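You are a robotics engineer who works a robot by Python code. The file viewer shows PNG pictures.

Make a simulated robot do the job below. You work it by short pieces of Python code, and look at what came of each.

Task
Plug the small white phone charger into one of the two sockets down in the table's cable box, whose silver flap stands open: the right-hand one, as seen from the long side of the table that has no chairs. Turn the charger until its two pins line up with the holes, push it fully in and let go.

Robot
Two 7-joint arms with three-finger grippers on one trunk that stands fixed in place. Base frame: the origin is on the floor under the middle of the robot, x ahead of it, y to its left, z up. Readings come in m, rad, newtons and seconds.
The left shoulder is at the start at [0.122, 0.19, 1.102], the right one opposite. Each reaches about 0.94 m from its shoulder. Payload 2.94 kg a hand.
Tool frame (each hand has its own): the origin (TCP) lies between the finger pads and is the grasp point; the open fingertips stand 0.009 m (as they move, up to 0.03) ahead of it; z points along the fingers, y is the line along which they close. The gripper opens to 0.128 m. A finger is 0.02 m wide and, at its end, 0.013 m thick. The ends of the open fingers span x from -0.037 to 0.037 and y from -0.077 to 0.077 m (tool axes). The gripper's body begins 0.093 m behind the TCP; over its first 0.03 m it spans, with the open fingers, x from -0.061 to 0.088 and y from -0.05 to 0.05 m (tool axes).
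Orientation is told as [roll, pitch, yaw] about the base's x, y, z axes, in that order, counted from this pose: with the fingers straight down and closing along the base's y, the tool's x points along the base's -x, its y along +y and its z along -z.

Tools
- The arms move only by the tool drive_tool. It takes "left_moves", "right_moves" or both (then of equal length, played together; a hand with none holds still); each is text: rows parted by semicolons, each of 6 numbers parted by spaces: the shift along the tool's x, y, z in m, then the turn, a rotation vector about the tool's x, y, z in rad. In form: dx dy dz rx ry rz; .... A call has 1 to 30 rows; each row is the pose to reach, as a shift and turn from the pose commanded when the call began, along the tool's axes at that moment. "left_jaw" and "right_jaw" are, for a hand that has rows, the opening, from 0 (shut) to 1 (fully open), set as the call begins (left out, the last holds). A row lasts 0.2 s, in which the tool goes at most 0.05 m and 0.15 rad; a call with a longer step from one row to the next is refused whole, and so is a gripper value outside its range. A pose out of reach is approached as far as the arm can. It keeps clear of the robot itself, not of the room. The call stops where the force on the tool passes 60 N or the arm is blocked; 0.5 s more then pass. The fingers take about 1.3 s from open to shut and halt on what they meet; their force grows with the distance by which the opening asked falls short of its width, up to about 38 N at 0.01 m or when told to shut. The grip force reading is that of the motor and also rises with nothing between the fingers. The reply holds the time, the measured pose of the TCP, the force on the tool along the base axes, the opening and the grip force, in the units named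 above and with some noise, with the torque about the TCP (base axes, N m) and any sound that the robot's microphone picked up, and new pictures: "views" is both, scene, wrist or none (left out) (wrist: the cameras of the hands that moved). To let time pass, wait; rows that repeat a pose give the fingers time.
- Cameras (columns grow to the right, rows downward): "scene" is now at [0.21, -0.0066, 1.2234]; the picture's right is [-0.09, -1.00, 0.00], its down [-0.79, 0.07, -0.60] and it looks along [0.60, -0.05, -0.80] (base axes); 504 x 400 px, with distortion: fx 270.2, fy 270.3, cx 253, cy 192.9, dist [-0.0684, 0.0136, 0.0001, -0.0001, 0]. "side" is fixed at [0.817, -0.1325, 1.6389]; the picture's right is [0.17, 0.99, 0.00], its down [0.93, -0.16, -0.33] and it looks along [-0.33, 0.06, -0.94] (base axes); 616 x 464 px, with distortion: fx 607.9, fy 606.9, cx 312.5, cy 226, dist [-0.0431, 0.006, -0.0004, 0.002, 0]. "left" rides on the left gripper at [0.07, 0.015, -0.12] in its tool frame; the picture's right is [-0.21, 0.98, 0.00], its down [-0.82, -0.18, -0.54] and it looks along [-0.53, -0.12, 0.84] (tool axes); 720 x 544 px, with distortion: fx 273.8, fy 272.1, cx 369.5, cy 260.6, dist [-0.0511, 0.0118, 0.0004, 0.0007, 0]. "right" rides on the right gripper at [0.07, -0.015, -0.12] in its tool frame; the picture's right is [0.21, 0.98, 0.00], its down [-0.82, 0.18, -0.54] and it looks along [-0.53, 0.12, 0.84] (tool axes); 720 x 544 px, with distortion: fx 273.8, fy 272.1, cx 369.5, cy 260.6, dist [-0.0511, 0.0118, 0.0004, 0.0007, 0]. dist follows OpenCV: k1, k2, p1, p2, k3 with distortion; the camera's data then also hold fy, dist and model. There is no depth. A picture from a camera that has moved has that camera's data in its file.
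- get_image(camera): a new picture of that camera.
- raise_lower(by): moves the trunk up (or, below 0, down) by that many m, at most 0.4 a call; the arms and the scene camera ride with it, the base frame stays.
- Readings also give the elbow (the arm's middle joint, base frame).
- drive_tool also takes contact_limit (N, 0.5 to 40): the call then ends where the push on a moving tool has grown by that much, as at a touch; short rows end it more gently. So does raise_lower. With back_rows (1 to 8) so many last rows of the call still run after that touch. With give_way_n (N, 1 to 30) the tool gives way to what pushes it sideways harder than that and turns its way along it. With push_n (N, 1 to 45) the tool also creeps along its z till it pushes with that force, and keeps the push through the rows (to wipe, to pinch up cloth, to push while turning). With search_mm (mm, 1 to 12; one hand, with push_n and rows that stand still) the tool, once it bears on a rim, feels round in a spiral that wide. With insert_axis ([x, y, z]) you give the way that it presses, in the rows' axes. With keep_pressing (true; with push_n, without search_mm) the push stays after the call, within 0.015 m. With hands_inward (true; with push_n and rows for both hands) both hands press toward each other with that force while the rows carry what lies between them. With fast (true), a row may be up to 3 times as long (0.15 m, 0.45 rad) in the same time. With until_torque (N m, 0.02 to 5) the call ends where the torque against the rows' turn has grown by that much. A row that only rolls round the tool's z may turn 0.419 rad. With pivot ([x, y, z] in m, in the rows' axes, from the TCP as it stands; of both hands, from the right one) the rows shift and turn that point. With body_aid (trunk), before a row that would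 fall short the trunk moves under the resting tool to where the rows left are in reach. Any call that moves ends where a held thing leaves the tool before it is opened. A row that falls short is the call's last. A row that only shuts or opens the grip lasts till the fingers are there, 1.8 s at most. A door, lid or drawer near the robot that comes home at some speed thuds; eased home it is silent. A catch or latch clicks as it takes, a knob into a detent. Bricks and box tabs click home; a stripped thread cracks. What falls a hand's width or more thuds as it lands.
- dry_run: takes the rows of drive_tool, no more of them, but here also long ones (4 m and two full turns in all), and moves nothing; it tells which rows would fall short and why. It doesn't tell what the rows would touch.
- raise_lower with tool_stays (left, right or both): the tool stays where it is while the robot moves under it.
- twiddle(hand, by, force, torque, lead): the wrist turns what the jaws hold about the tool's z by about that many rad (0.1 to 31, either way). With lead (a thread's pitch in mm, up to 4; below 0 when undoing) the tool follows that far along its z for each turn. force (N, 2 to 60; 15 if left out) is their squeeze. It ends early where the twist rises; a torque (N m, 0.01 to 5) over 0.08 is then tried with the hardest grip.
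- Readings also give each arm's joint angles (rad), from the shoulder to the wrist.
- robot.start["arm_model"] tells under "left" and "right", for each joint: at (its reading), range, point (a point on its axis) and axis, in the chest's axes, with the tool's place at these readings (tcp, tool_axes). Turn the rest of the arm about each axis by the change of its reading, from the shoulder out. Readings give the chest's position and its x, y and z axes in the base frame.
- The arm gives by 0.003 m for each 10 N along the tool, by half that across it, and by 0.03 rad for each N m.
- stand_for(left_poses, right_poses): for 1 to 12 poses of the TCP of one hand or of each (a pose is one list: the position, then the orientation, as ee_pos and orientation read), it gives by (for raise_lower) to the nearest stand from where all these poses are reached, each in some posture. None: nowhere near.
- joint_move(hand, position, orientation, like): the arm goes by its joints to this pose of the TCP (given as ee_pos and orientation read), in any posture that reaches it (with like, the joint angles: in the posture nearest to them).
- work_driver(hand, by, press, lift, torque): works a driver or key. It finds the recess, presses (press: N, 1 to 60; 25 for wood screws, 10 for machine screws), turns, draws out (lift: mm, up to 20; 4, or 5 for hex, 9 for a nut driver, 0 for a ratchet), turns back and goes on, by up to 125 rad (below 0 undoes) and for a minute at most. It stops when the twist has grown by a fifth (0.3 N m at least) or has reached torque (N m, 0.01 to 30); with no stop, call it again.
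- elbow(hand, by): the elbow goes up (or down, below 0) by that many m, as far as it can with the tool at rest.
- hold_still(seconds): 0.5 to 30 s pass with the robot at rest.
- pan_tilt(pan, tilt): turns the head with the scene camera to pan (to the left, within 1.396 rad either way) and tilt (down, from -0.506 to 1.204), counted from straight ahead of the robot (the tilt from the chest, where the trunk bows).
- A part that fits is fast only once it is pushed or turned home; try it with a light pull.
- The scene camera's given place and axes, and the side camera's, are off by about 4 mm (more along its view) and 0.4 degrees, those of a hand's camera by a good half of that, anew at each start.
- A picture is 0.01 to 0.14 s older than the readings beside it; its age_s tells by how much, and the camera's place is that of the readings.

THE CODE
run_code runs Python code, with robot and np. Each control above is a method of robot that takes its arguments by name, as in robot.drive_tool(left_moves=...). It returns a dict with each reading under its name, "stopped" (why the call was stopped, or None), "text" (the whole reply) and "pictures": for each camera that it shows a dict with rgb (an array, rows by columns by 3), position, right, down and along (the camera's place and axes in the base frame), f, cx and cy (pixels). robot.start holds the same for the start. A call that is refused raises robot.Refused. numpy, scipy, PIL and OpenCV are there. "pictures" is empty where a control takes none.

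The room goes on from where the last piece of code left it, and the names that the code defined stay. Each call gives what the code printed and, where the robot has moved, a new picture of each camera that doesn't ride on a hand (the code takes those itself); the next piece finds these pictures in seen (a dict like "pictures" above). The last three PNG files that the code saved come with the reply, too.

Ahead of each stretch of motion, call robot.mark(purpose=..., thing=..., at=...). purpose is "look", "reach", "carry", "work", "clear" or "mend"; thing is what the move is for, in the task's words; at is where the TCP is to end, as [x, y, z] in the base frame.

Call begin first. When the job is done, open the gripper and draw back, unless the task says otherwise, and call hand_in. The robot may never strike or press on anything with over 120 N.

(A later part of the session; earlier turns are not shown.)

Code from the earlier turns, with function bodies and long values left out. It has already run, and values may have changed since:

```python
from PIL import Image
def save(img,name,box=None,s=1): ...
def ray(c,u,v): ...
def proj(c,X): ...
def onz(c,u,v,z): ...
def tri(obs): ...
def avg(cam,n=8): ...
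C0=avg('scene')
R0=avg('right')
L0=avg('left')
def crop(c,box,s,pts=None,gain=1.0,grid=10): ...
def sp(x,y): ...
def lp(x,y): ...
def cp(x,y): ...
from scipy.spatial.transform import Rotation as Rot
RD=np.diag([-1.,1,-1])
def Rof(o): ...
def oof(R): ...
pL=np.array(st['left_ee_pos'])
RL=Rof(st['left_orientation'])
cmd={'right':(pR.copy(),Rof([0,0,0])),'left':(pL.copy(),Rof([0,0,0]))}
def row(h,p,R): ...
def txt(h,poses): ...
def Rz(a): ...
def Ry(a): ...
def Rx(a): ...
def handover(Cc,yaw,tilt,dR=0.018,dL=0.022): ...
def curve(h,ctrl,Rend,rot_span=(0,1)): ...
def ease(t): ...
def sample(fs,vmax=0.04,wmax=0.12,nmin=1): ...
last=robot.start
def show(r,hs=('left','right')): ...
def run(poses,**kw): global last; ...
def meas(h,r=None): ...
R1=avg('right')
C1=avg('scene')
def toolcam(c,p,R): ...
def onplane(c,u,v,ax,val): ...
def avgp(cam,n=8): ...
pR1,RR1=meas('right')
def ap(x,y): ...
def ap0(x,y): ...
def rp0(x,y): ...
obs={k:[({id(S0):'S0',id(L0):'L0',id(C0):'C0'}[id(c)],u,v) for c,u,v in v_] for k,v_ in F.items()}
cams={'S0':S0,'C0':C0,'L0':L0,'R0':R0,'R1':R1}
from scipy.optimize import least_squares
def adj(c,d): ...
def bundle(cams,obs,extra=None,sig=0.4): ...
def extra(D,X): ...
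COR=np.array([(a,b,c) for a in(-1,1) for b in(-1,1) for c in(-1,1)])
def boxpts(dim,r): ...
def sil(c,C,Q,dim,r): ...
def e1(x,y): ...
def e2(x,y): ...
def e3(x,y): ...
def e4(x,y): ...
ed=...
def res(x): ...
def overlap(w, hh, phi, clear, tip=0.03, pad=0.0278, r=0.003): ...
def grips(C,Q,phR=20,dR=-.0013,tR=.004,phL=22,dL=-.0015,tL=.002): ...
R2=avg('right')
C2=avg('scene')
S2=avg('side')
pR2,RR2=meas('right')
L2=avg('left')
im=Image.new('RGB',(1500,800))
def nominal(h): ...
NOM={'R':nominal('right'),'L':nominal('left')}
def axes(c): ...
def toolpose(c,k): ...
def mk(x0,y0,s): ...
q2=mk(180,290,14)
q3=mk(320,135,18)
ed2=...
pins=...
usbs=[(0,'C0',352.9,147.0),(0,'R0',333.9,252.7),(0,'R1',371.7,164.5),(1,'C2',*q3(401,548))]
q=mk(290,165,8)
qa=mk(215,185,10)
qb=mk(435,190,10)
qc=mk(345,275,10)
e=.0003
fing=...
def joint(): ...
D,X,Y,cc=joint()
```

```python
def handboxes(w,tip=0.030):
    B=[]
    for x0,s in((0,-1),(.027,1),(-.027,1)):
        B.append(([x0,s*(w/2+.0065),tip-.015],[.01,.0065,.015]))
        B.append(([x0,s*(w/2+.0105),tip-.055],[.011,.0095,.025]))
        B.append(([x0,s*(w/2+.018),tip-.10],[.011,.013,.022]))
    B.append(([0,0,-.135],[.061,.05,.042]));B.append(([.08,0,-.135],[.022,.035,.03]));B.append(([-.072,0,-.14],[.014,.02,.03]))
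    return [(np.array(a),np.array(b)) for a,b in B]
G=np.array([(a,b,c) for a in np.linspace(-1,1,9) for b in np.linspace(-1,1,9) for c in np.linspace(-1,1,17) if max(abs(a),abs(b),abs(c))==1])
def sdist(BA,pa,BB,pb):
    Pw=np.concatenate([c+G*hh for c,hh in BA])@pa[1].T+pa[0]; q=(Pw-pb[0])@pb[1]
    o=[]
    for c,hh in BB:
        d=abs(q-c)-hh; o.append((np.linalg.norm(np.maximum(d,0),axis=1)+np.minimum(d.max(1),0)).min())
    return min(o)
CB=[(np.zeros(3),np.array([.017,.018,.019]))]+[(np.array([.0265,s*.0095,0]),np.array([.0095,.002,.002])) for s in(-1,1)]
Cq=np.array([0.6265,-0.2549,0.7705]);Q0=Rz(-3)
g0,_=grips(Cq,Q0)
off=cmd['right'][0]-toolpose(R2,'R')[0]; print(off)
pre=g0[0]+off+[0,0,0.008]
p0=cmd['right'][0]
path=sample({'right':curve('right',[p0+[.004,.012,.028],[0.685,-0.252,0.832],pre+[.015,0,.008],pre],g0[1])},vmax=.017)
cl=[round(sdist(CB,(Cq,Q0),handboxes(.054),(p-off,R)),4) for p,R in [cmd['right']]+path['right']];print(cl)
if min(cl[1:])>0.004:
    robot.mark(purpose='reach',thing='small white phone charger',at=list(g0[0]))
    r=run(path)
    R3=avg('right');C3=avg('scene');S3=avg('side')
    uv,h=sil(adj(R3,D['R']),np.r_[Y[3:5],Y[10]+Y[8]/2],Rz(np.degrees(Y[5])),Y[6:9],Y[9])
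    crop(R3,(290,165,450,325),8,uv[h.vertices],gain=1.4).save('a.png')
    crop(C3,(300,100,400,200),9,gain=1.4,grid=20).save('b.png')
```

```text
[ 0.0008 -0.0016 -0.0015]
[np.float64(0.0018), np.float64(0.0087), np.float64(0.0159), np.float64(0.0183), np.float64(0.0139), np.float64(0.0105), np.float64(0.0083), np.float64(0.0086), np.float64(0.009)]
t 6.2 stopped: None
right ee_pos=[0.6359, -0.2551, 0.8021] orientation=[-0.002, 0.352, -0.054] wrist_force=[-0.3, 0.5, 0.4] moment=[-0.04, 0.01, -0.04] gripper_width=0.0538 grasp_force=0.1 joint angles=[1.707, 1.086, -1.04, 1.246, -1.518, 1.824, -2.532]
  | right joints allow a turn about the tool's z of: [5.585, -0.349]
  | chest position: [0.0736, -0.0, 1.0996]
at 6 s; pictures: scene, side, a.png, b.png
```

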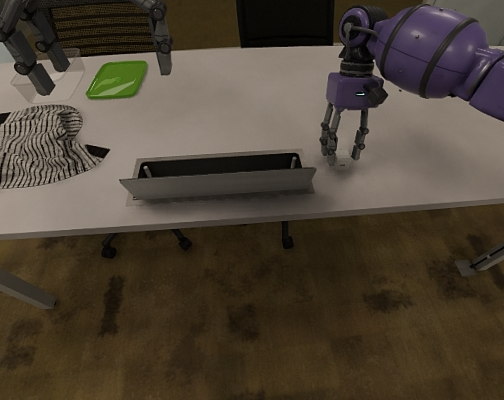

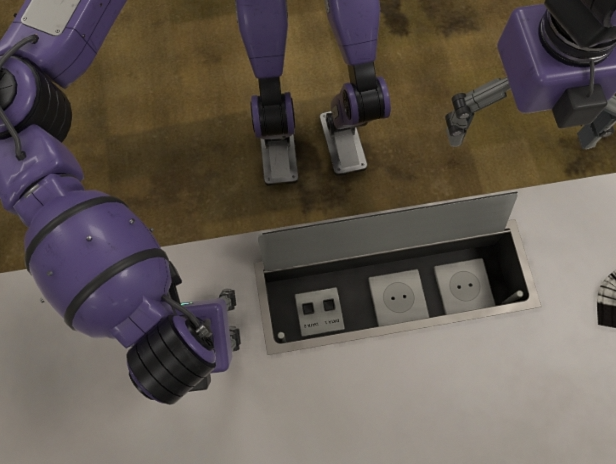

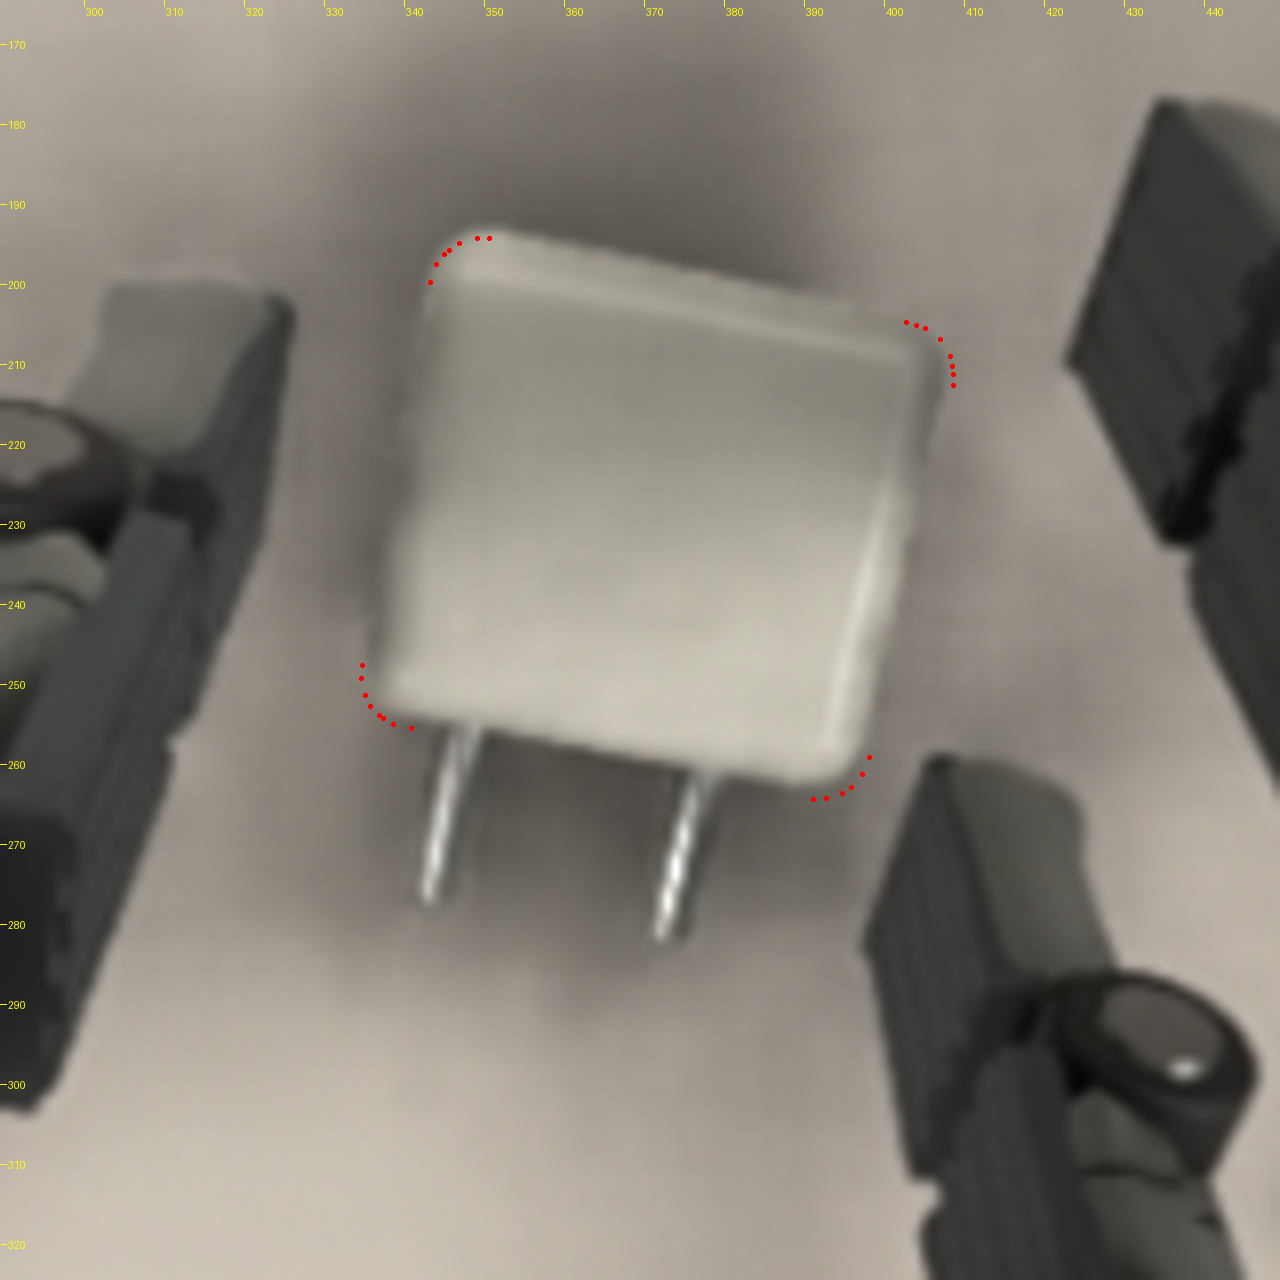

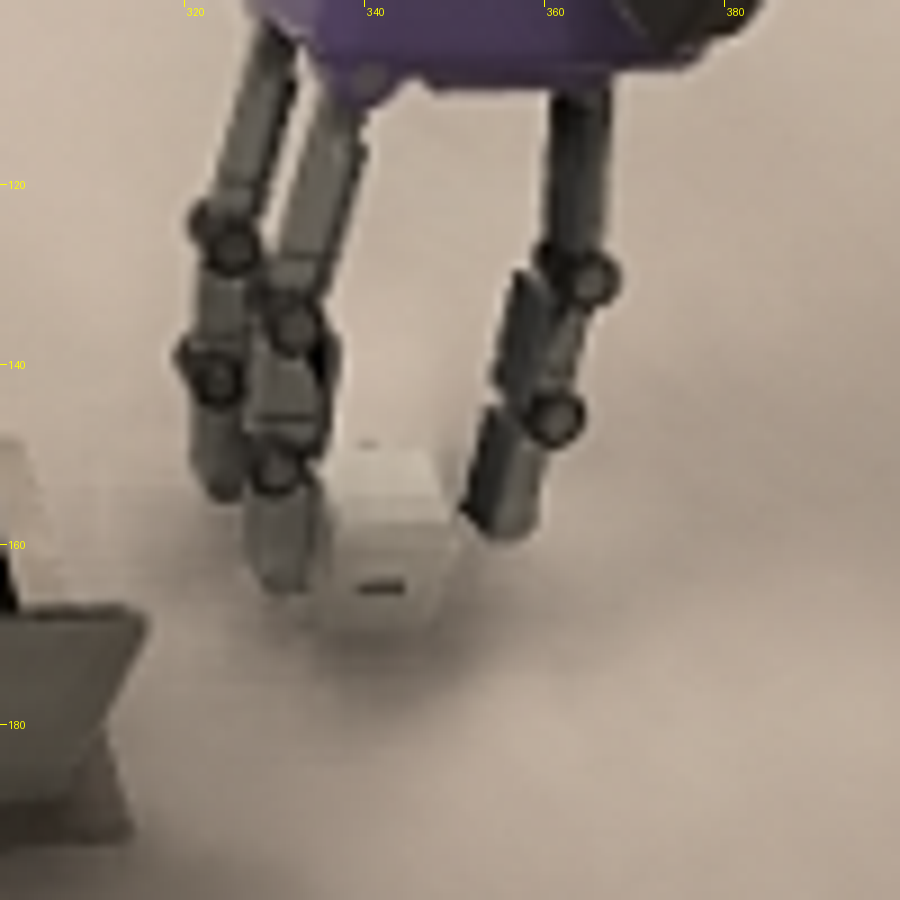

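```python
q=mk(290,165,8)
cams['R3']=R3
ed2['R3']=[q(*p) for p in [(490,229),(600,249),(720,275),(830,299),(440,255),(424,310),(918,480),(892,620),(866,730),(840,776),(780,782),(600,748),(420,718)]]
pins+=[(1,'R3',-1,*q(431,912)),(1,'R3',1,*q(667,950))]
D,X,Y,cc=joint()
pt,Rt=toolpose(R3,'R');print(pt,oof(Rt),cmd['right'][0])
Cq=np.r_[Y[3:5],Y[10]+Y[8]/2]
def intool(cfit,k,Xw):
    n=adj(NOM[k],D[k]); return n['position']+axes(n)@np.linalg.solve(axes(cfit),Xw-cfit['position'])
print(Cq,intool(cc['R3'],'R',Cq),Rt.T@(Cq-pt))
print(overlap(Y[6],Y[8],20,.0025,pad=.029))
```

```text
h1 [0.6241 0.0318 0.6734] [0.0007 0.001  0.0015] [0.3, 0.2, 0.4, 0.5]
h2 [0.6242 0.051  0.6734] [0.0007 0.0011 0.0015] [0.3, 0.3, 0.4]
h3 [0.6242 0.1414 0.6741] [0.0009 0.0014 0.0016] [0.1, 0.1]
h4 [0.6242 0.1608 0.6742] [0.001  0.0014 0.0016] [0.0, 0.0]
frame_fl [0.6896 0.233  0.7516] [0.0011 0.0016 0.0012] [0.4, 0.3, 0.4]
frame_nl [0.5494 0.2332 0.7516] [0.001  0.0015 0.0012] [0.3, 0.2, 0.3]
frame_fr [ 0.69   -0.1787  0.7515] [0.0006 0.0006 0.0012] [0.3, 0.5, 0.4, 0.2]
frame_nr [ 0.5498 -0.1786  0.7515] [0.0005 0.0005 0.0012] [0.6, 0.3, 0.4, 0.0]
postL [0.6637 0.2084 0.7482] [0.0011 0.0015 0.0017] [0.4, 0.3, 0.3]
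postR [ 0.6648 -0.1544  0.7448] [0.0005 0.0006 0.0013] [0.2, 0.8, 0.4, 0.3, 0.3]
flapL [0.5392 0.2077 0.8489] [0.001  0.0014 0.0015] [0.2, 0.1, 0.5]
data_fl [ 0.6588 -0.0539  0.6687] [0.0006 0.0009 0.0015] [0.3, 0.7, 0.5, 0.3, 0.2]
data_fr [ 0.6592 -0.1243  0.6683] [0.0008 0.0008 0.0019] [0.3, 0.6, 0.1]
data_nl [ 0.59   -0.0549  0.67  ] [0.0007 0.0011 0.0017] [0.6, 0.6, 0.3]
s1_nr [ 0.5825 -0.0006  0.6729] [0.0007 0.001  0.0015] [0.1, 0.1]
s1_nl [0.5831 0.0829 0.6729] [0.0008 0.0013 0.0015] [0.3, 0.4]
s1_fr [ 0.6654 -0.0009  0.6733] [0.0007 0.001  0.0015] [0.1, 0.3, 0.3]
s1_fl [0.6661 0.0825 0.6729] [0.0008 0.0012 0.0015] [0.5, 0.7, 0.2]
{'S': array([-0.0004, -0.0017, -0.0002,  0.0005,  0.0001,  0.0011]), 'C': array([ 0.0038,  0.0036, -0.0039, -0.0024,  0.0032, -0.    ]), 'L': array([ 0.0002,  0.0028,  0.0006, -0.0009,  0.0003,  0.0003]), 'R': array([-0.0005, -0.    ,  0.0017, -0.0005,  0.0019,  0.0004])} [0.0003 0.0005 0.0008 0.0016 0.0019 0.0015]
[ 0.6828 -0.2998  0.0048  0.6265 -0.2545 -0.087   0.0347  0.0368  0.0372
  0.0036  0.7508  0.064   0.0077  0.0271  0.0285] 
 [0.0005 0.0003 0.0059 0.0004 0.0003 0.007  0.0003 0.0003 0.0007 0.0004
 0.0012 0.0003 0.0009 0.0002 0.001 ]
[ 1.   1.2  1.1  0.4 -0.1 -0.4  0.3  0.1 -0.1  0.6  0.3  0.6  0.3 -0.1
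 -1.1 -0.6 -0.4 -0.3  0.2 -0.2 -0.9 -0.4 -0.  -0.5 -0.1  0.1 -0.1 -0.3
  0.6  0.3  0.4  0.3 -0.3 -0.6 -1.1 -0.1  0.3 -1.4 -0.6  0.1 -0.3 -0.1
 -0.1 -2.7 -0.3  0.9  2.2  0.2 -0.9  0.9  2.3 -1.   1.8 -0.7  0.9  2.3
  0.9  0.6 -0.7 -0.6 -1.2 -0.1 -0.7  0.7  1.1 -0.7 -0.5 -0.3 -0.2 -0.2
  0.7 -2.1 -0.7  0.2  1.   0.8  1.5 -3.1 -0.3  0.6 -1.3 -2.1 -0.8  1.5] [[2.1, 0.9], [0.5, 0.1], [0.4, -0.3], [1.3, 0.6], [0.8, 0.2], [-0.5, -0.4], [-1.6, 1.8], [-2.2, -1.8], [-3.5, -1.6], [-4.8, 0.9], [0.7, -0.0], [0.4, 0.3], [0.7, -0.7], [-0.4, 0.0]] [[0.1, -0.0], [-0.6, 0.7], [-0.7, -0.3], [0.1, -0.2], [0.1, -0.0], [0.5, -0.3], [-0.5, 1.1], [0.1, -0.8], [0.3, -0.8], [-0.2, -0.3], [0.1, 0.5], [0.2, -0.4]]
[ 0.6355 -0.2555  0.8026] [-0.0019  0.3496 -0.0524] [ 0.6349 -0.2569  0.8018]
[ 0.6265 -0.2545  0.7694] [-0.0026  0.0004  0.0346] [-0.0028  0.0007  0.0342]
[ 0.0036 -0.0011  0.0041]
at 6 s; pictures: none, as the robot has not moved
```

```python
e3_=ed2.pop('R3');p3_=pins[-2:];pins=pins[:-2];cams.pop('R3')
import io,contextlib
with contextlib.redirect_stdout(io.StringIO()): D,X,Y,cc=joint()
DIM=Y[6:9].copy();RAD=Y[9]
def fitpose(views,C0_,Q0_,sp_=(.01,)*3,sr=(.2,)*3,dim=None,verbose=True):
    dim=DIM if dim is None else dim
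    def res(x):
        C=C0_+x[:3];Q=Q0_@Rot.from_rotvec(x[3:]).as_matrix();o=[x[:3]/sp_,x[3:]/sr]
        for c,e,pts in views:
            if len(e):
                uv,h=sil(c,C,Q,dim,RAD);o.append((np.c_[np.array(e),np.ones(len(e))]@h.equations.T).max(1)/0.5)
            for P_,uv in pts: o.append((proj(c,C+Q@P_)[0]-uv)/.5)
        return np.concatenate(o)
    s=least_squares(res,np.zeros(6),x_scale=[.001]*3+[.02]*3,loss='soft_l1',f_scale=2)
    if verbose: print('dx',s.x[:3],'drot',np.degrees(s.x[3:]),'sd',np.sqrt(np.diag(np.linalg.inv(s.jac.T@s.jac))),s.fun[6:].round(1))
    return C0_+s.x[:3],Q0_@Rot.from_rotvec(s.x[3:]).as_matrix()
PIN=lambda s:np.array([DIM[0]/2+.0187,s*.0095,0]);USB=np.array([-DIM[0]/2,0,0])
c3=adj(R3,D['R'])
for sz in(.0007,.01):
    Cq,Qq=fitpose([(c3,e3_,[(PIN(s),(u,v)) for _,_,s,u,v in p3_])],np.r_[Y[3:5],Y[10]+Y[8]/2],Rz(-3),(.01,.01,sz),(.002,.002,.2))
    print(Cq,Rt.T@(Cq-pt))
```

```text
dx [-0.0007 -0.0002 -0.0011] drot [ 0.     -0.0028  0.5351] sd [0.0001 0.0001 0.0005 0.002  0.002  0.0056] [-0.   0.5  0.1 -0.3 -1.2 -0.7 -1.5 -0.1 -0.5 -0.6  0.3 -0.3  0.  -0.
 -0.2 -0.5 -0. ]
[ 0.6259 -0.2552  0.7706] [-0.0019 -0.0001  0.0334]
dx [-0.0006 -0.0002 -0.0017] drot [ 0.0007 -0.0164  0.5312] sd [0.0001 0.0001 0.0006 0.002  0.002  0.0056] [ 0.2  0.8  0.4 -0.1 -0.8 -0.4 -1.3  0.1 -0.2 -0.4  0.5 -0.1  0.2  0.2
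 -0.5 -0.5 -0.4]
[ 0.6259 -0.2551  0.77  ] [-0.0022  0.      0.0339]
at 6 s; pictures: none, as the robot has not moved
```

```python
ed2['R3']=e3_;pins+=p3_
_ls=least_squares
def least_squares(f,x0,**kw):
    if 'max_nfev' in kw:
        x=x0.copy()
        for it in range(6):
            r0=f(x);J=np.array([(f(x+np.eye(len(x))[i]*1e-6)-r0)/1e-6 for i in range(len(x))]).T
            w=np.ones_like(r0) if it<2 else (1+(r0/2)**2)**-.25
            x=x-np.linalg.lstsq(J*w[:,None],r0*w,rcond=None)[0]
        class S: pass
        s=S();s.x=x;s.jac=J*w[:,None];print('cost',(f(x)**2).sum(),len(r0));return s
    return _ls(f,x0,**kw)
D,X,Y,cc=joint()
DIM=Y[6:9].copy();RAD=Y[9];USB=np.array([-DIM[0]/2,0,0])
Cq=np.r_[Y[3:5],Y[10]+Y[8]/2]
print(Cq,intool(cc['R3'],'R',Cq),Rt.T@(Cq-pt))
print(overlap(Y[6],Y[8],20,.0025,pad=.029))
```

```text
Traceback (most recent call last):
  File "code19", line 14, in <module>
    D,X,Y,cc=joint()
             ~~~~~^^
  File "code15", line 59, in joint
    s=least_squares(res,np.r_[np.zeros(n0),y0,X0.ravel()],loss='soft_l1',f_scale=2,x_scale=0.001,max_nfev=15)
  File "code19", line 8, in least_squares
    r0=f(x);J=np.array([(f(x+np.eye(len(x))[i]*1e-6)-r0)/1e-6 for i in range(len(x))]).T
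  File "code15", line 52, in res
    uv,h=sil(cc[k],C,Q,dim,y[9]); a.append((np.c_[np.array(v),np.ones(len(v))]@h.equations.T).max(1)/0.5)
             ~~^^^
KeyError: 'R3'
at 6 s; pictures: none, as the robot has not moved
```

```python
cams['R3']=R3
D,X,Y,cc=joint()
DIM=Y[6:9].copy();RAD=Y[9];USB=np.array([-DIM[0]/2,0,0])
Cq=np.r_[Y[3:5],Y[10]+Y[8]/2]
print(Cq,intool(cc['R3'],'R',Cq),Rt.T@(Cq-pt))
print(overlap(Y[6],Y[8],20,.0025,pad=.029))
```

```text
cost 107.46779428019906 339
h1 [0.6234 0.0299 0.6776] [0.0007 0.0009 0.0012] [0.3, 0.3, 0.3, 0.5]
h2 [0.6236 0.0489 0.6776] [0.0007 0.001  0.0012] [0.3, 0.2, 0.4]
h3 [0.6234 0.139  0.6774] [0.0009 0.0012 0.0012] [0.1, 0.1]
h4 [0.6234 0.1583 0.6774] [0.0009 0.0013 0.0012] [0.1, 0.1]
frame_fl [0.6885 0.2306 0.7532] [0.001  0.0014 0.001 ] [0.3, 0.2, 0.1]
frame_nl [0.5487 0.2308 0.7532] [0.001  0.0014 0.001 ] [0.2, 0.1, 0.1]
frame_fr [ 0.6895 -0.179   0.7532] [0.0005 0.0005 0.001 ] [0.0, 0.4, 0.3, 0.1]
frame_nr [ 0.5495 -0.179   0.7532] [0.0005 0.0005 0.001 ] [0.3, 0.3, 0.4, 0.1]
postL [0.663  0.2064 0.7484] [0.001  0.0014 0.0016] [0.1, 0.1, 0.3]
postR [ 0.6641 -0.1553  0.7475] [0.0005 0.0006 0.0011] [0.2, 0.5, 0.1, 0.1, 0.2]
flapL [0.5387 0.2059 0.8489] [0.001  0.0013 0.0014] [0.1, 0.0, 0.1]
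data_fl [ 0.658  -0.0553  0.6726] [0.0006 0.0008 0.0013] [0.3, 0.6, 0.4, 0.5, 0.2]
data_fr [ 0.6583 -0.1252  0.6741] [0.0007 0.0007 0.0017] [0.1, 0.3, 0.4]
data_nl [ 0.5897 -0.0561  0.6734] [0.0006 0.001  0.0014] [0.6, 0.9, 0.3]
s1_nr [ 0.5825 -0.0029  0.6773] [0.0007 0.0009 0.0012] [0.1, 0.2]
s1_nl [0.5828 0.0802 0.6774] [0.0008 0.0011 0.0012] [0.2, 0.3]
s1_fr [ 0.6645 -0.0025  0.6774] [0.0007 0.0009 0.0012] [0.2, 0.3, 0.5]
s1_fl [0.665  0.0808 0.6771] [0.0008 0.0011 0.0012] [0.6, 0.6, 0.2]
{'S': array([-0.0008, -0.0002,  0.0022,  0.0028, -0.0007,  0.0008]), 'C': array([ 0.0015,  0.0019, -0.0038, -0.0041,  0.0088, -0.003 ]), 'L': array([-0.0008,  0.0025, -0.0003, -0.0033, -0.0016, -0.0028]), 'R': array([-0.0011, -0.0001,  0.0013, -0.0024,  0.0058, -0.0007])} [0.0003 0.0005 0.0008 0.0015 0.0014 0.0014]
[ 0.6823 -0.2998  0.0048  0.6263 -0.255  -0.0447  0.0341  0.0362  0.0383
  0.0035  0.7523  0.0641  0.0075  0.0271  0.0282] 
 [0.0004 0.0003 0.0056 0.0004 0.0003 0.0043 0.0002 0.0002 0.0007 0.0003
 0.0011 0.0002 0.0009 0.0002 0.001 ]
[ 0.6  0.9  0.9  0.9  0.3 -0.2  0.4  0.3  0.2  0.5  0.1  0.4  0.2 -0.1
 -0.9 -0.2  0.1  0.3  0.5 -0.4 -0.8 -0.2  0.2 -0.1 -0.   0.2  0.  -0.4
  0.6  0.6  0.5  0.4 -0.1 -0.4 -0.9 -0.1  0.3 -1.  -0.3  0.1 -0.2  0.3
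  0.3 -0.9  0.4 -0.1 -0.3  0.4  0.2  0.5  0.9 -0.6  0.8 -0.5  0.8  0.5
  0.5  0.5  0.2 -0.5 -1.6  1.   0.2  0.6  1.  -0.4 -1.3 -0.2 -0.5 -0.1
  0.5 -0.2  0.4  0.  -0.3 -1.1 -0.3 -1.6 -0.2 -0.4 -1.1  0.  -0.5  0. ] [[2.1, 0.9], [0.3, -0.4], [-0.1, -0.8], [1.4, 0.6], [0.7, -0.2], [-0.6, -0.8], [0.2, 1.2], [1.1, 0.0], [-0.2, -0.2], [-0.6, 0.1], [0.2, 0.1], [0.3, 0.3], [0.7, -0.6], [0.0, -0.0]] [[0.4, -0.1], [-0.5, 0.6], [-0.3, 0.1], [0.3, -0.0], [0.1, -0.1], [0.3, -0.5], [-0.3, 0.8], [0.1, -1.1], [0.4, -0.1], [-0.2, 0.1], [-0.1, 0.5], [-0.1, -0.6]]
[ 0.6263 -0.255   0.7715] [-0.0017 -0.0001  0.0327] [-0.002   0.0001  0.0324]
[ 0.0035 -0.0011  0.0047]
at 6 s; pictures: none, as the robot has not moved
```

```python
p,R=cmd['right']; pg=p+R@np.array([-.0006,0,.007]);Rg=Rz(.4)@R
robot.mark(purpose='reach',thing='small white phone charger',at=list(pg))
r=run({'right':[((p+pg)/2,Rz(.2)@R),(pg,Rg)]},contact_limit=5)
if not r['stopped']:
    r=run({'right':[(pg,Rg)]},right_jaw=0.031/0.128)
R4=avg('right');C4=avg('scene')
crop(R4,(290,155,450,315),8,gain=1.4).save('a.png')
crop(C4,(300,100,400,200),9,gain=1.4,grid=20).save('b.png')
```

```text
t 7.0 stopped: None
right ee_pos=[0.6336, -0.2561, 0.7944] orientation=[-0.003, 0.354, -0.045] wrist_force=[-0.2, 0.2, 0.1] moment=[-0.04, -0.01, 0.0] gripper_width=0.0538 grasp_force=0.0 joint angles=[1.696, 1.084, -1.042, 1.25, -1.522, 1.813, -2.539]
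  | right joints allow a turn about the tool's z of: [5.585, -0.349]
  | chest position: [0.0736, -0.0, 1.0996]
t 7.9 stopped: None
right ee_pos=[0.6336, -0.256, 0.7943] orientation=[-0.003, 0.352, -0.044] wrist_force=[-0.3, 0.5, 0.3] moment=[0.0, 0.03, 0.0] gripper_width=0.0358 grasp_force=18.0 joint angles=[1.696, 1.084, -1.042, 1.251, -1.522, 1.813, -2.539]
  | right joints allow a turn about the tool's z of: [5.585, -0.349]
  | chest position: [0.0736, -0.0, 1.0996]
at 8 s; pictures: scene, side, a.png, b.png
```

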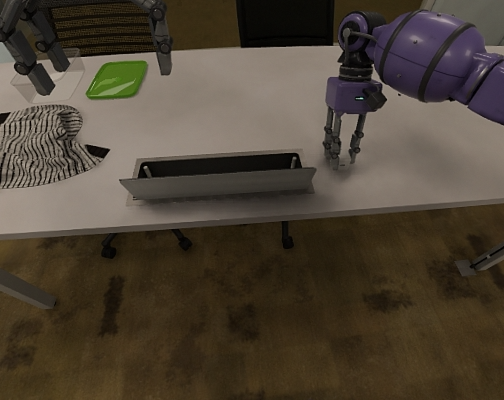

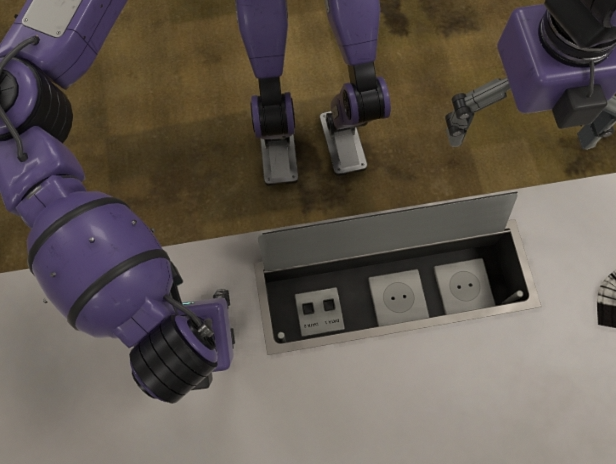

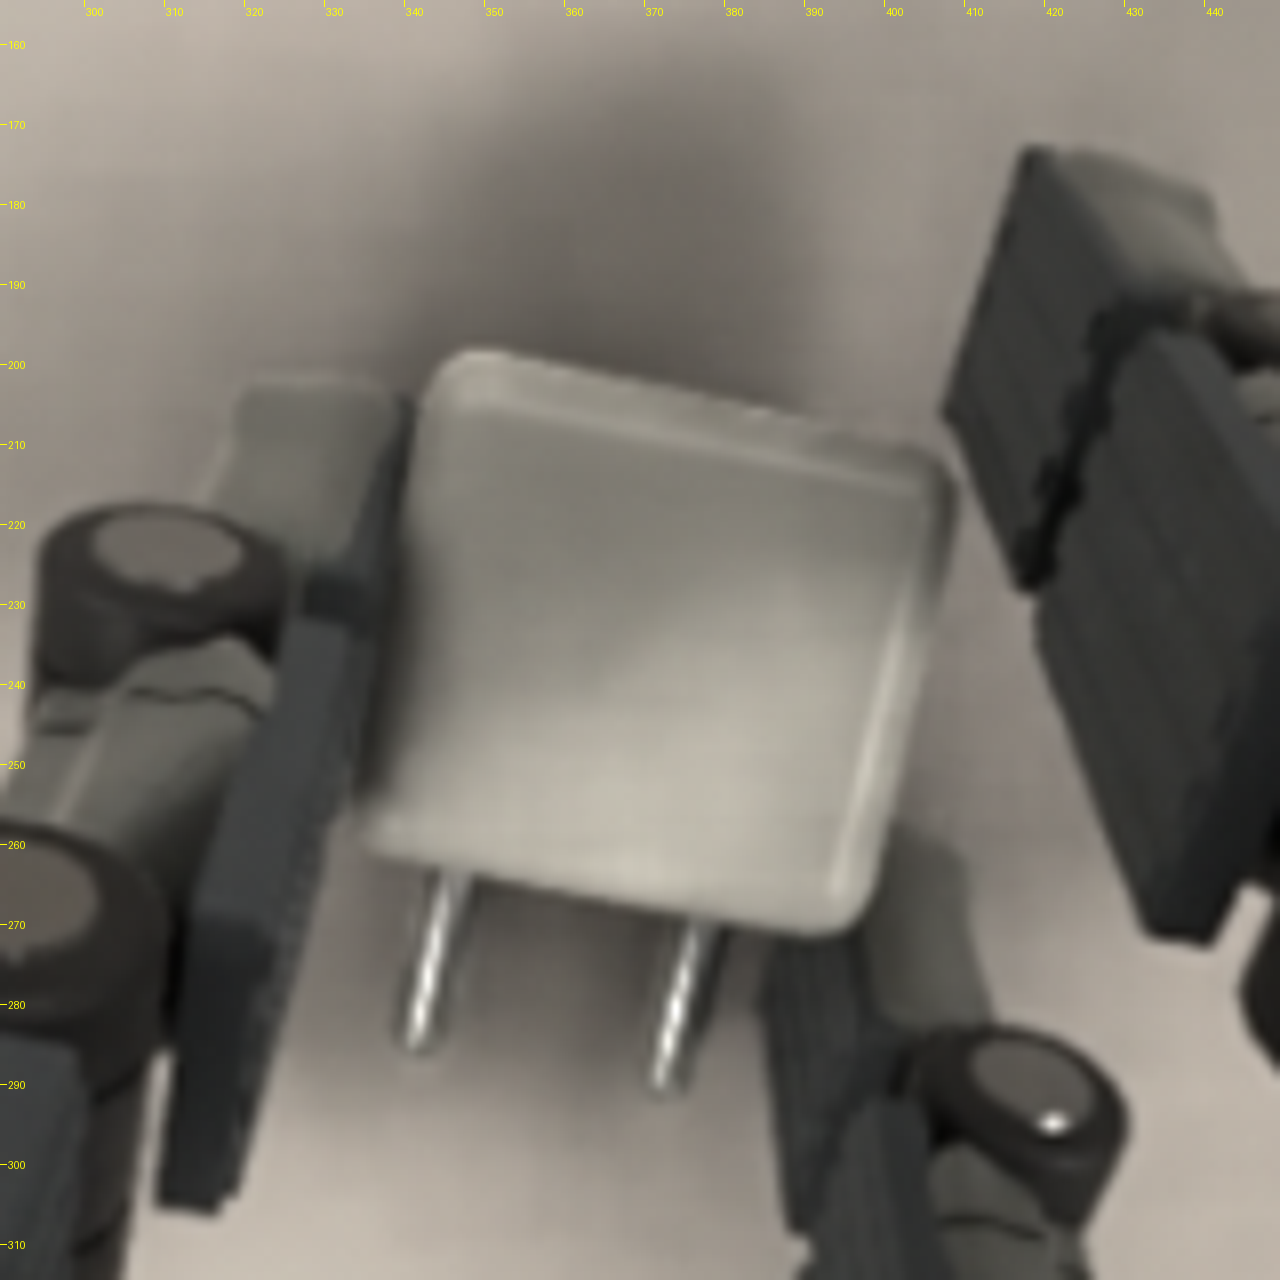

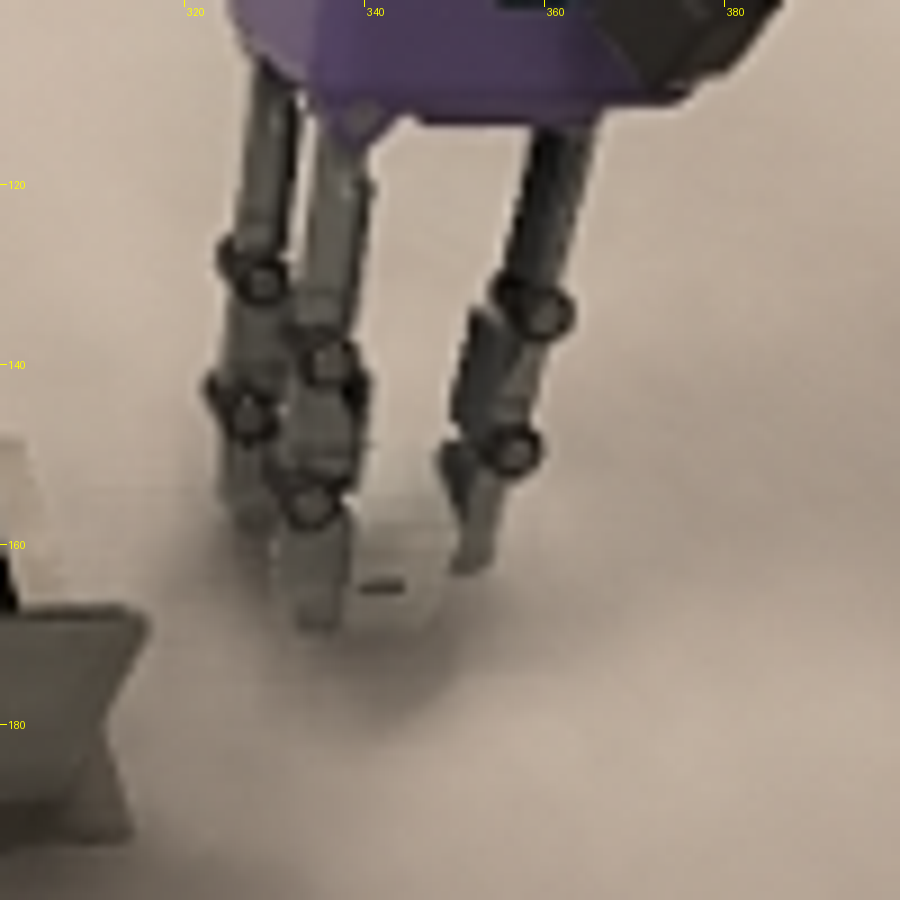

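```python
q=mk(290,155,8)
TR=adj(NOM['R'],D['R'])
e4_=[q(*p) for p in [(480,349),(600,374),(750,409),(880,439),(935,457),(958,500),(934,630),(900,790),(876,890),(820,937),(600,898),(400,859),(427,385),(410,460)]]
Ct,Qt=fitpose([(TR,e4_,[(PIN(-1),q(419,1057)),(PIN(1),q(664,1100))])],np.array([-.0011,0,.0255]),RD.T@Ry(-20),(.003,)*3,(.05,)*3)
print(Ct,Qt)
for n,p,x in [('f1 tip out',(1022,148),.0367),('f1 tip in',(940,412),.0173),('f1 base in',(1017,588),.0173),('f2 tip out',(754,1000),-.0367),('f2 base out',(785,1228),-.0367)]:
    print(n,onplane(TR,*q(*p),0,x),onplane(TR,*q(*p),2,0.029 if 'tip' in n else 0.001))
uv,h=sil(TR,Ct,Qt,DIM,RAD)
pp=list(uv[h.vertices])+list(proj(TR,[(x,.0179,z) for x in(.017,-.017) for z in np.linspace(0,.03,7)]))+list(proj(TR,Ct+(COR*DIM/2)@Qt.T))
crop(R4,(290,155,450,315),8,pp,gain=1.4).save('a.png')
```

```text
dx [-0.0013  0.0001 -0.0005] drot [ 0.5281  0.1087 -0.0019] sd [0.0003 0.0003 0.0005 0.02   0.008  0.0066] [ 0.7  0.6 -0.2 -0.4 -1.1 -1.3  0.   1.   0.9 -0.3 -0.2 -0.8 -0.1  0.1
  0.3 -0.3 -0.3 -0.5]
[-0.0024  0.0001  0.025 ] [[-0.9403  0.0031  0.3402]
 [-0.      1.     -0.0092]
 [-0.3402 -0.0087 -0.9403]]
f1 tip out [0.0367 0.0176 0.0277] [0.0364 0.0179 0.029 ]
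f1 tip in [0.0173 0.0178 0.0284] [0.0171 0.018  0.029 ]
f1 base in [0.0173 0.0192 0.0005] [0.0171 0.0193 0.001 ]
f2 tip out [-0.0367  0.0179  0.0289] [-0.0368  0.0179  0.029 ]
f2 base out [-0.0367  0.0188  0.001 ] [-0.0367  0.0188  0.001 ]
at 8 s; pictures: a.png
```

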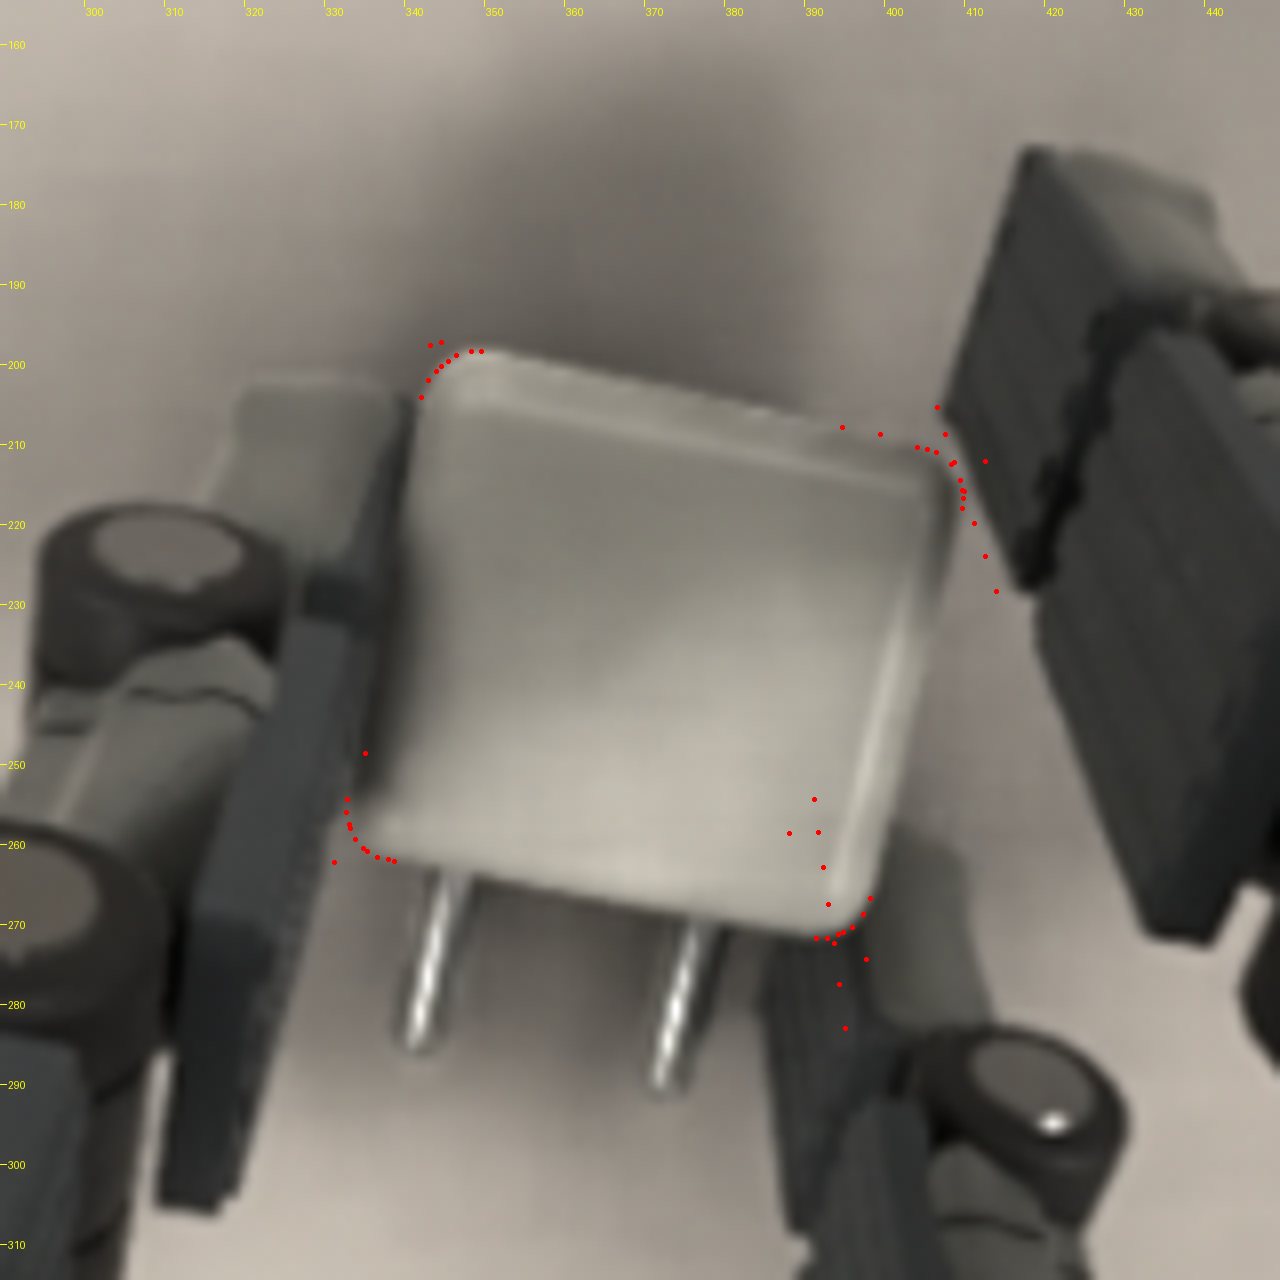

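```python
def hand_from_cube(C,Q,Ct,Qt):
    R=Q@Qt.T; return C-R@Ct,R
Qt_R=RD.T@Ry(-20);Ct_R=np.array([-.0022,0,.0252])
Ch=np.array([0.66,-0.225,0.885]);Qh=Rz(-80)@Ry(30)
hr=hand_from_cube(Ch,Qh,Ct_R,Qt_R);_,hl=grips(Ch,Qh)
for w in(.054,.038): print('hand clearance',[round(min(sdist(handboxes(w),(hl[0]-hl[1][:,2]*d,hl[1]),handboxes(.036),hr),sdist(handboxes(.036),hr,handboxes(w),(hl[0]-hl[1][:,2]*d,hl[1]))),4) for d in(0,.01,.02,.04,.06)])
p,R=cmd['right']
robot.mark(purpose='carry',thing='small white phone charger',at=list(hr[0]))
r=run(sample({'right':curve('right',[p+[0,0,.025]],R)},vmax=.012))
R5=avg('right');C5=avg('scene')
crop(R5,(290,155,450,315),8,pp,gain=1.4).save('a.png')
crop(C5,(300,100,400,200),9,gain=1.4,grid=20).save('b.png')
```

```text
hand clearance [np.float64(0.0069), np.float64(0.0069), np.float64(0.0103), np.float64(0.0227), np.float64(0.0381)]
hand clearance [np.float64(0.0059), np.float64(0.0059), np.float64(0.0078), np.float64(0.022), np.float64(0.0364)]
t 8.9 stopped: None
right ee_pos=[0.634, -0.2552, 0.8201] orientation=[-0.001, 0.352, -0.044] wrist_force=[-0.2, 0.6, -1.4] moment=[0.0, -0.01, 0.06] gripper_width=0.0358 grasp_force=17.5 joint angles=[1.726, 1.101, -1.03, 1.269, -1.504, 1.854, -2.524]
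  | right joints allow a turn about the tool's z of: [5.585, -0.349]
  | chest position: [0.0735, 0.0001, 1.0996]
at 9 s; pictures: scene, side, a.png, b.png
```

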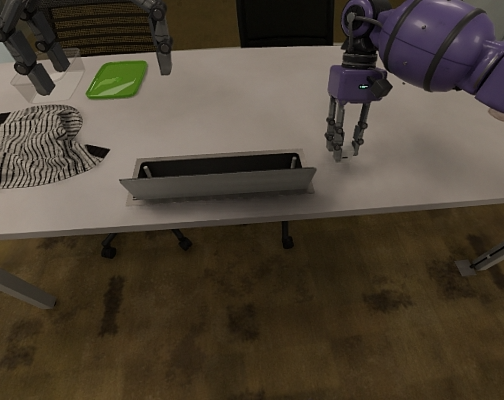

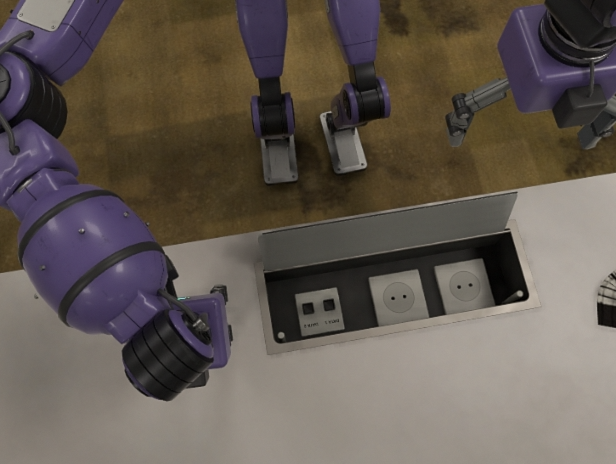

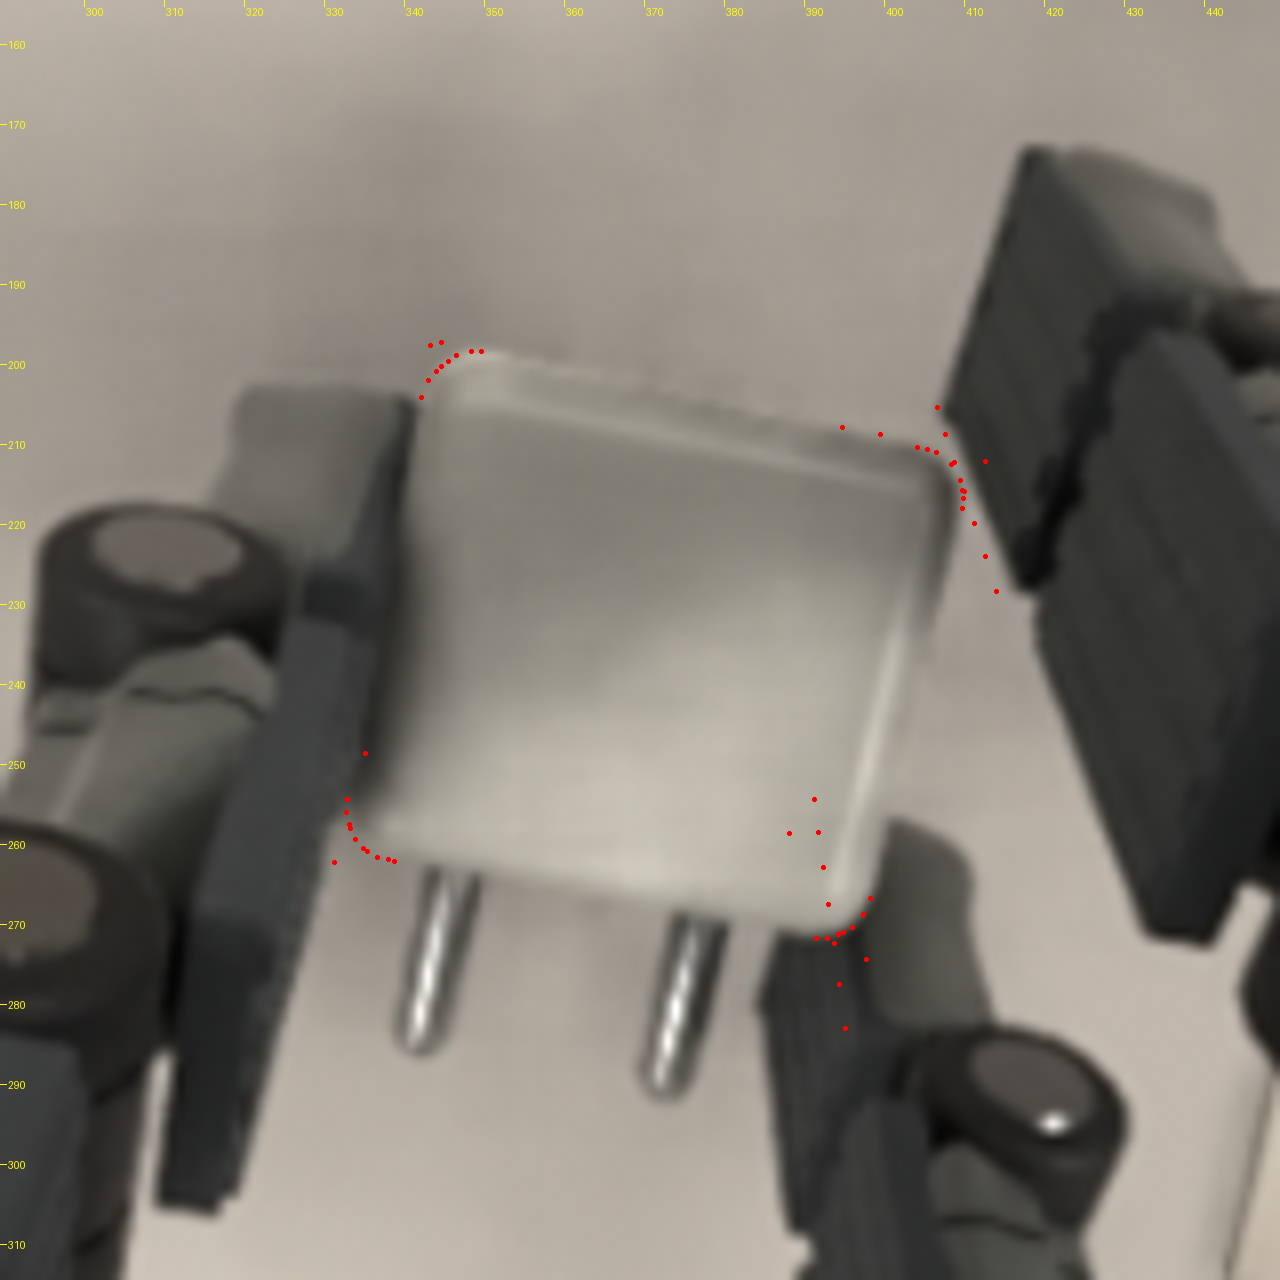

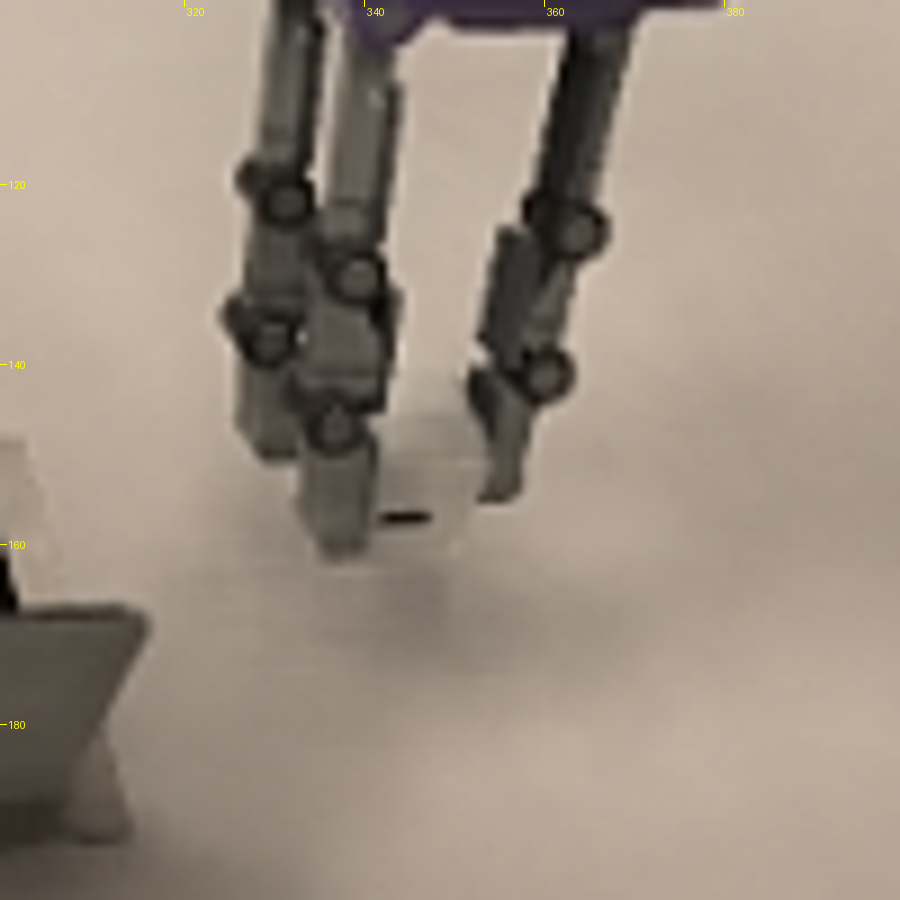

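```python
FL=[(np.array([0,0,.05]),np.array([.002,.195,.051]))];pFL=(np.array([.565,.026,.752]),Ry(-15))
def full(w,tip=.03): return handboxes(w,tip)+[(np.array([0,0,-.235]),np.array([.06,.06,.065]))]
preL=hl[0]-hl[1][:,2]*0.045
paths=sample({'right':curve('right',[cmd['right'][0]+[0.005,0,.05],hr[0]],hr[1]),'left':curve('left',[preL-hl[1][:,2]*0.12+[0,0,.03],preL],hl[1],(0,.9))},vmax=.036,wmax=.11)
print(len(paths['left']))
print([round(float(sdist(full(.036),P_,FL,pFL)),3) for P_ in paths['right']])
print([round(float(sdist(full(.06),P_,FL,pFL)),3) for P_ in paths['left']+[hl]])
print([round(float(sdist(full(.06),a,full(.036),b)),3) for a,b in zip(paths['left'],paths['right'])])
away=(hr[0]-hr[1][:,2]*0.08+[-.03,-.08,0],hr[1])
_,gf=grips(np.array([.6235,.0394,.6775+.017]),Ry(90))
r=robot.dry_run(right_moves=txt('right',paths['right']+[hr,away,away,away]),left_moves=txt('left',paths['left']+[hl,hl,(gf[0]+[0,0,.14],gf[1]),gf]));print(r['text'])
```

```text
18
[0.065, 0.065, 0.066, 0.067, 0.07, 0.073, 0.079, 0.083, 0.089, 0.095, 0.103, 0.102, 0.102, 0.102, 0.103, 0.105, 0.107, 0.108]
[0.175, 0.169, 0.161, 0.152, 0.142, 0.13, 0.118, 0.105, 0.092, 0.08, 0.07, 0.062, 0.058, 0.054, 0.05, 0.044, 0.04, 0.038, 0.037]
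[0.297, 0.286, 0.273, 0.248, 0.222, 0.197, 0.173, 0.151, 0.133, 0.119, 0.11, 0.098, 0.08, 0.064, 0.05, 0.039, 0.031, 0.027]
every row is in reach
at 9 s; pictures: scene, side
```

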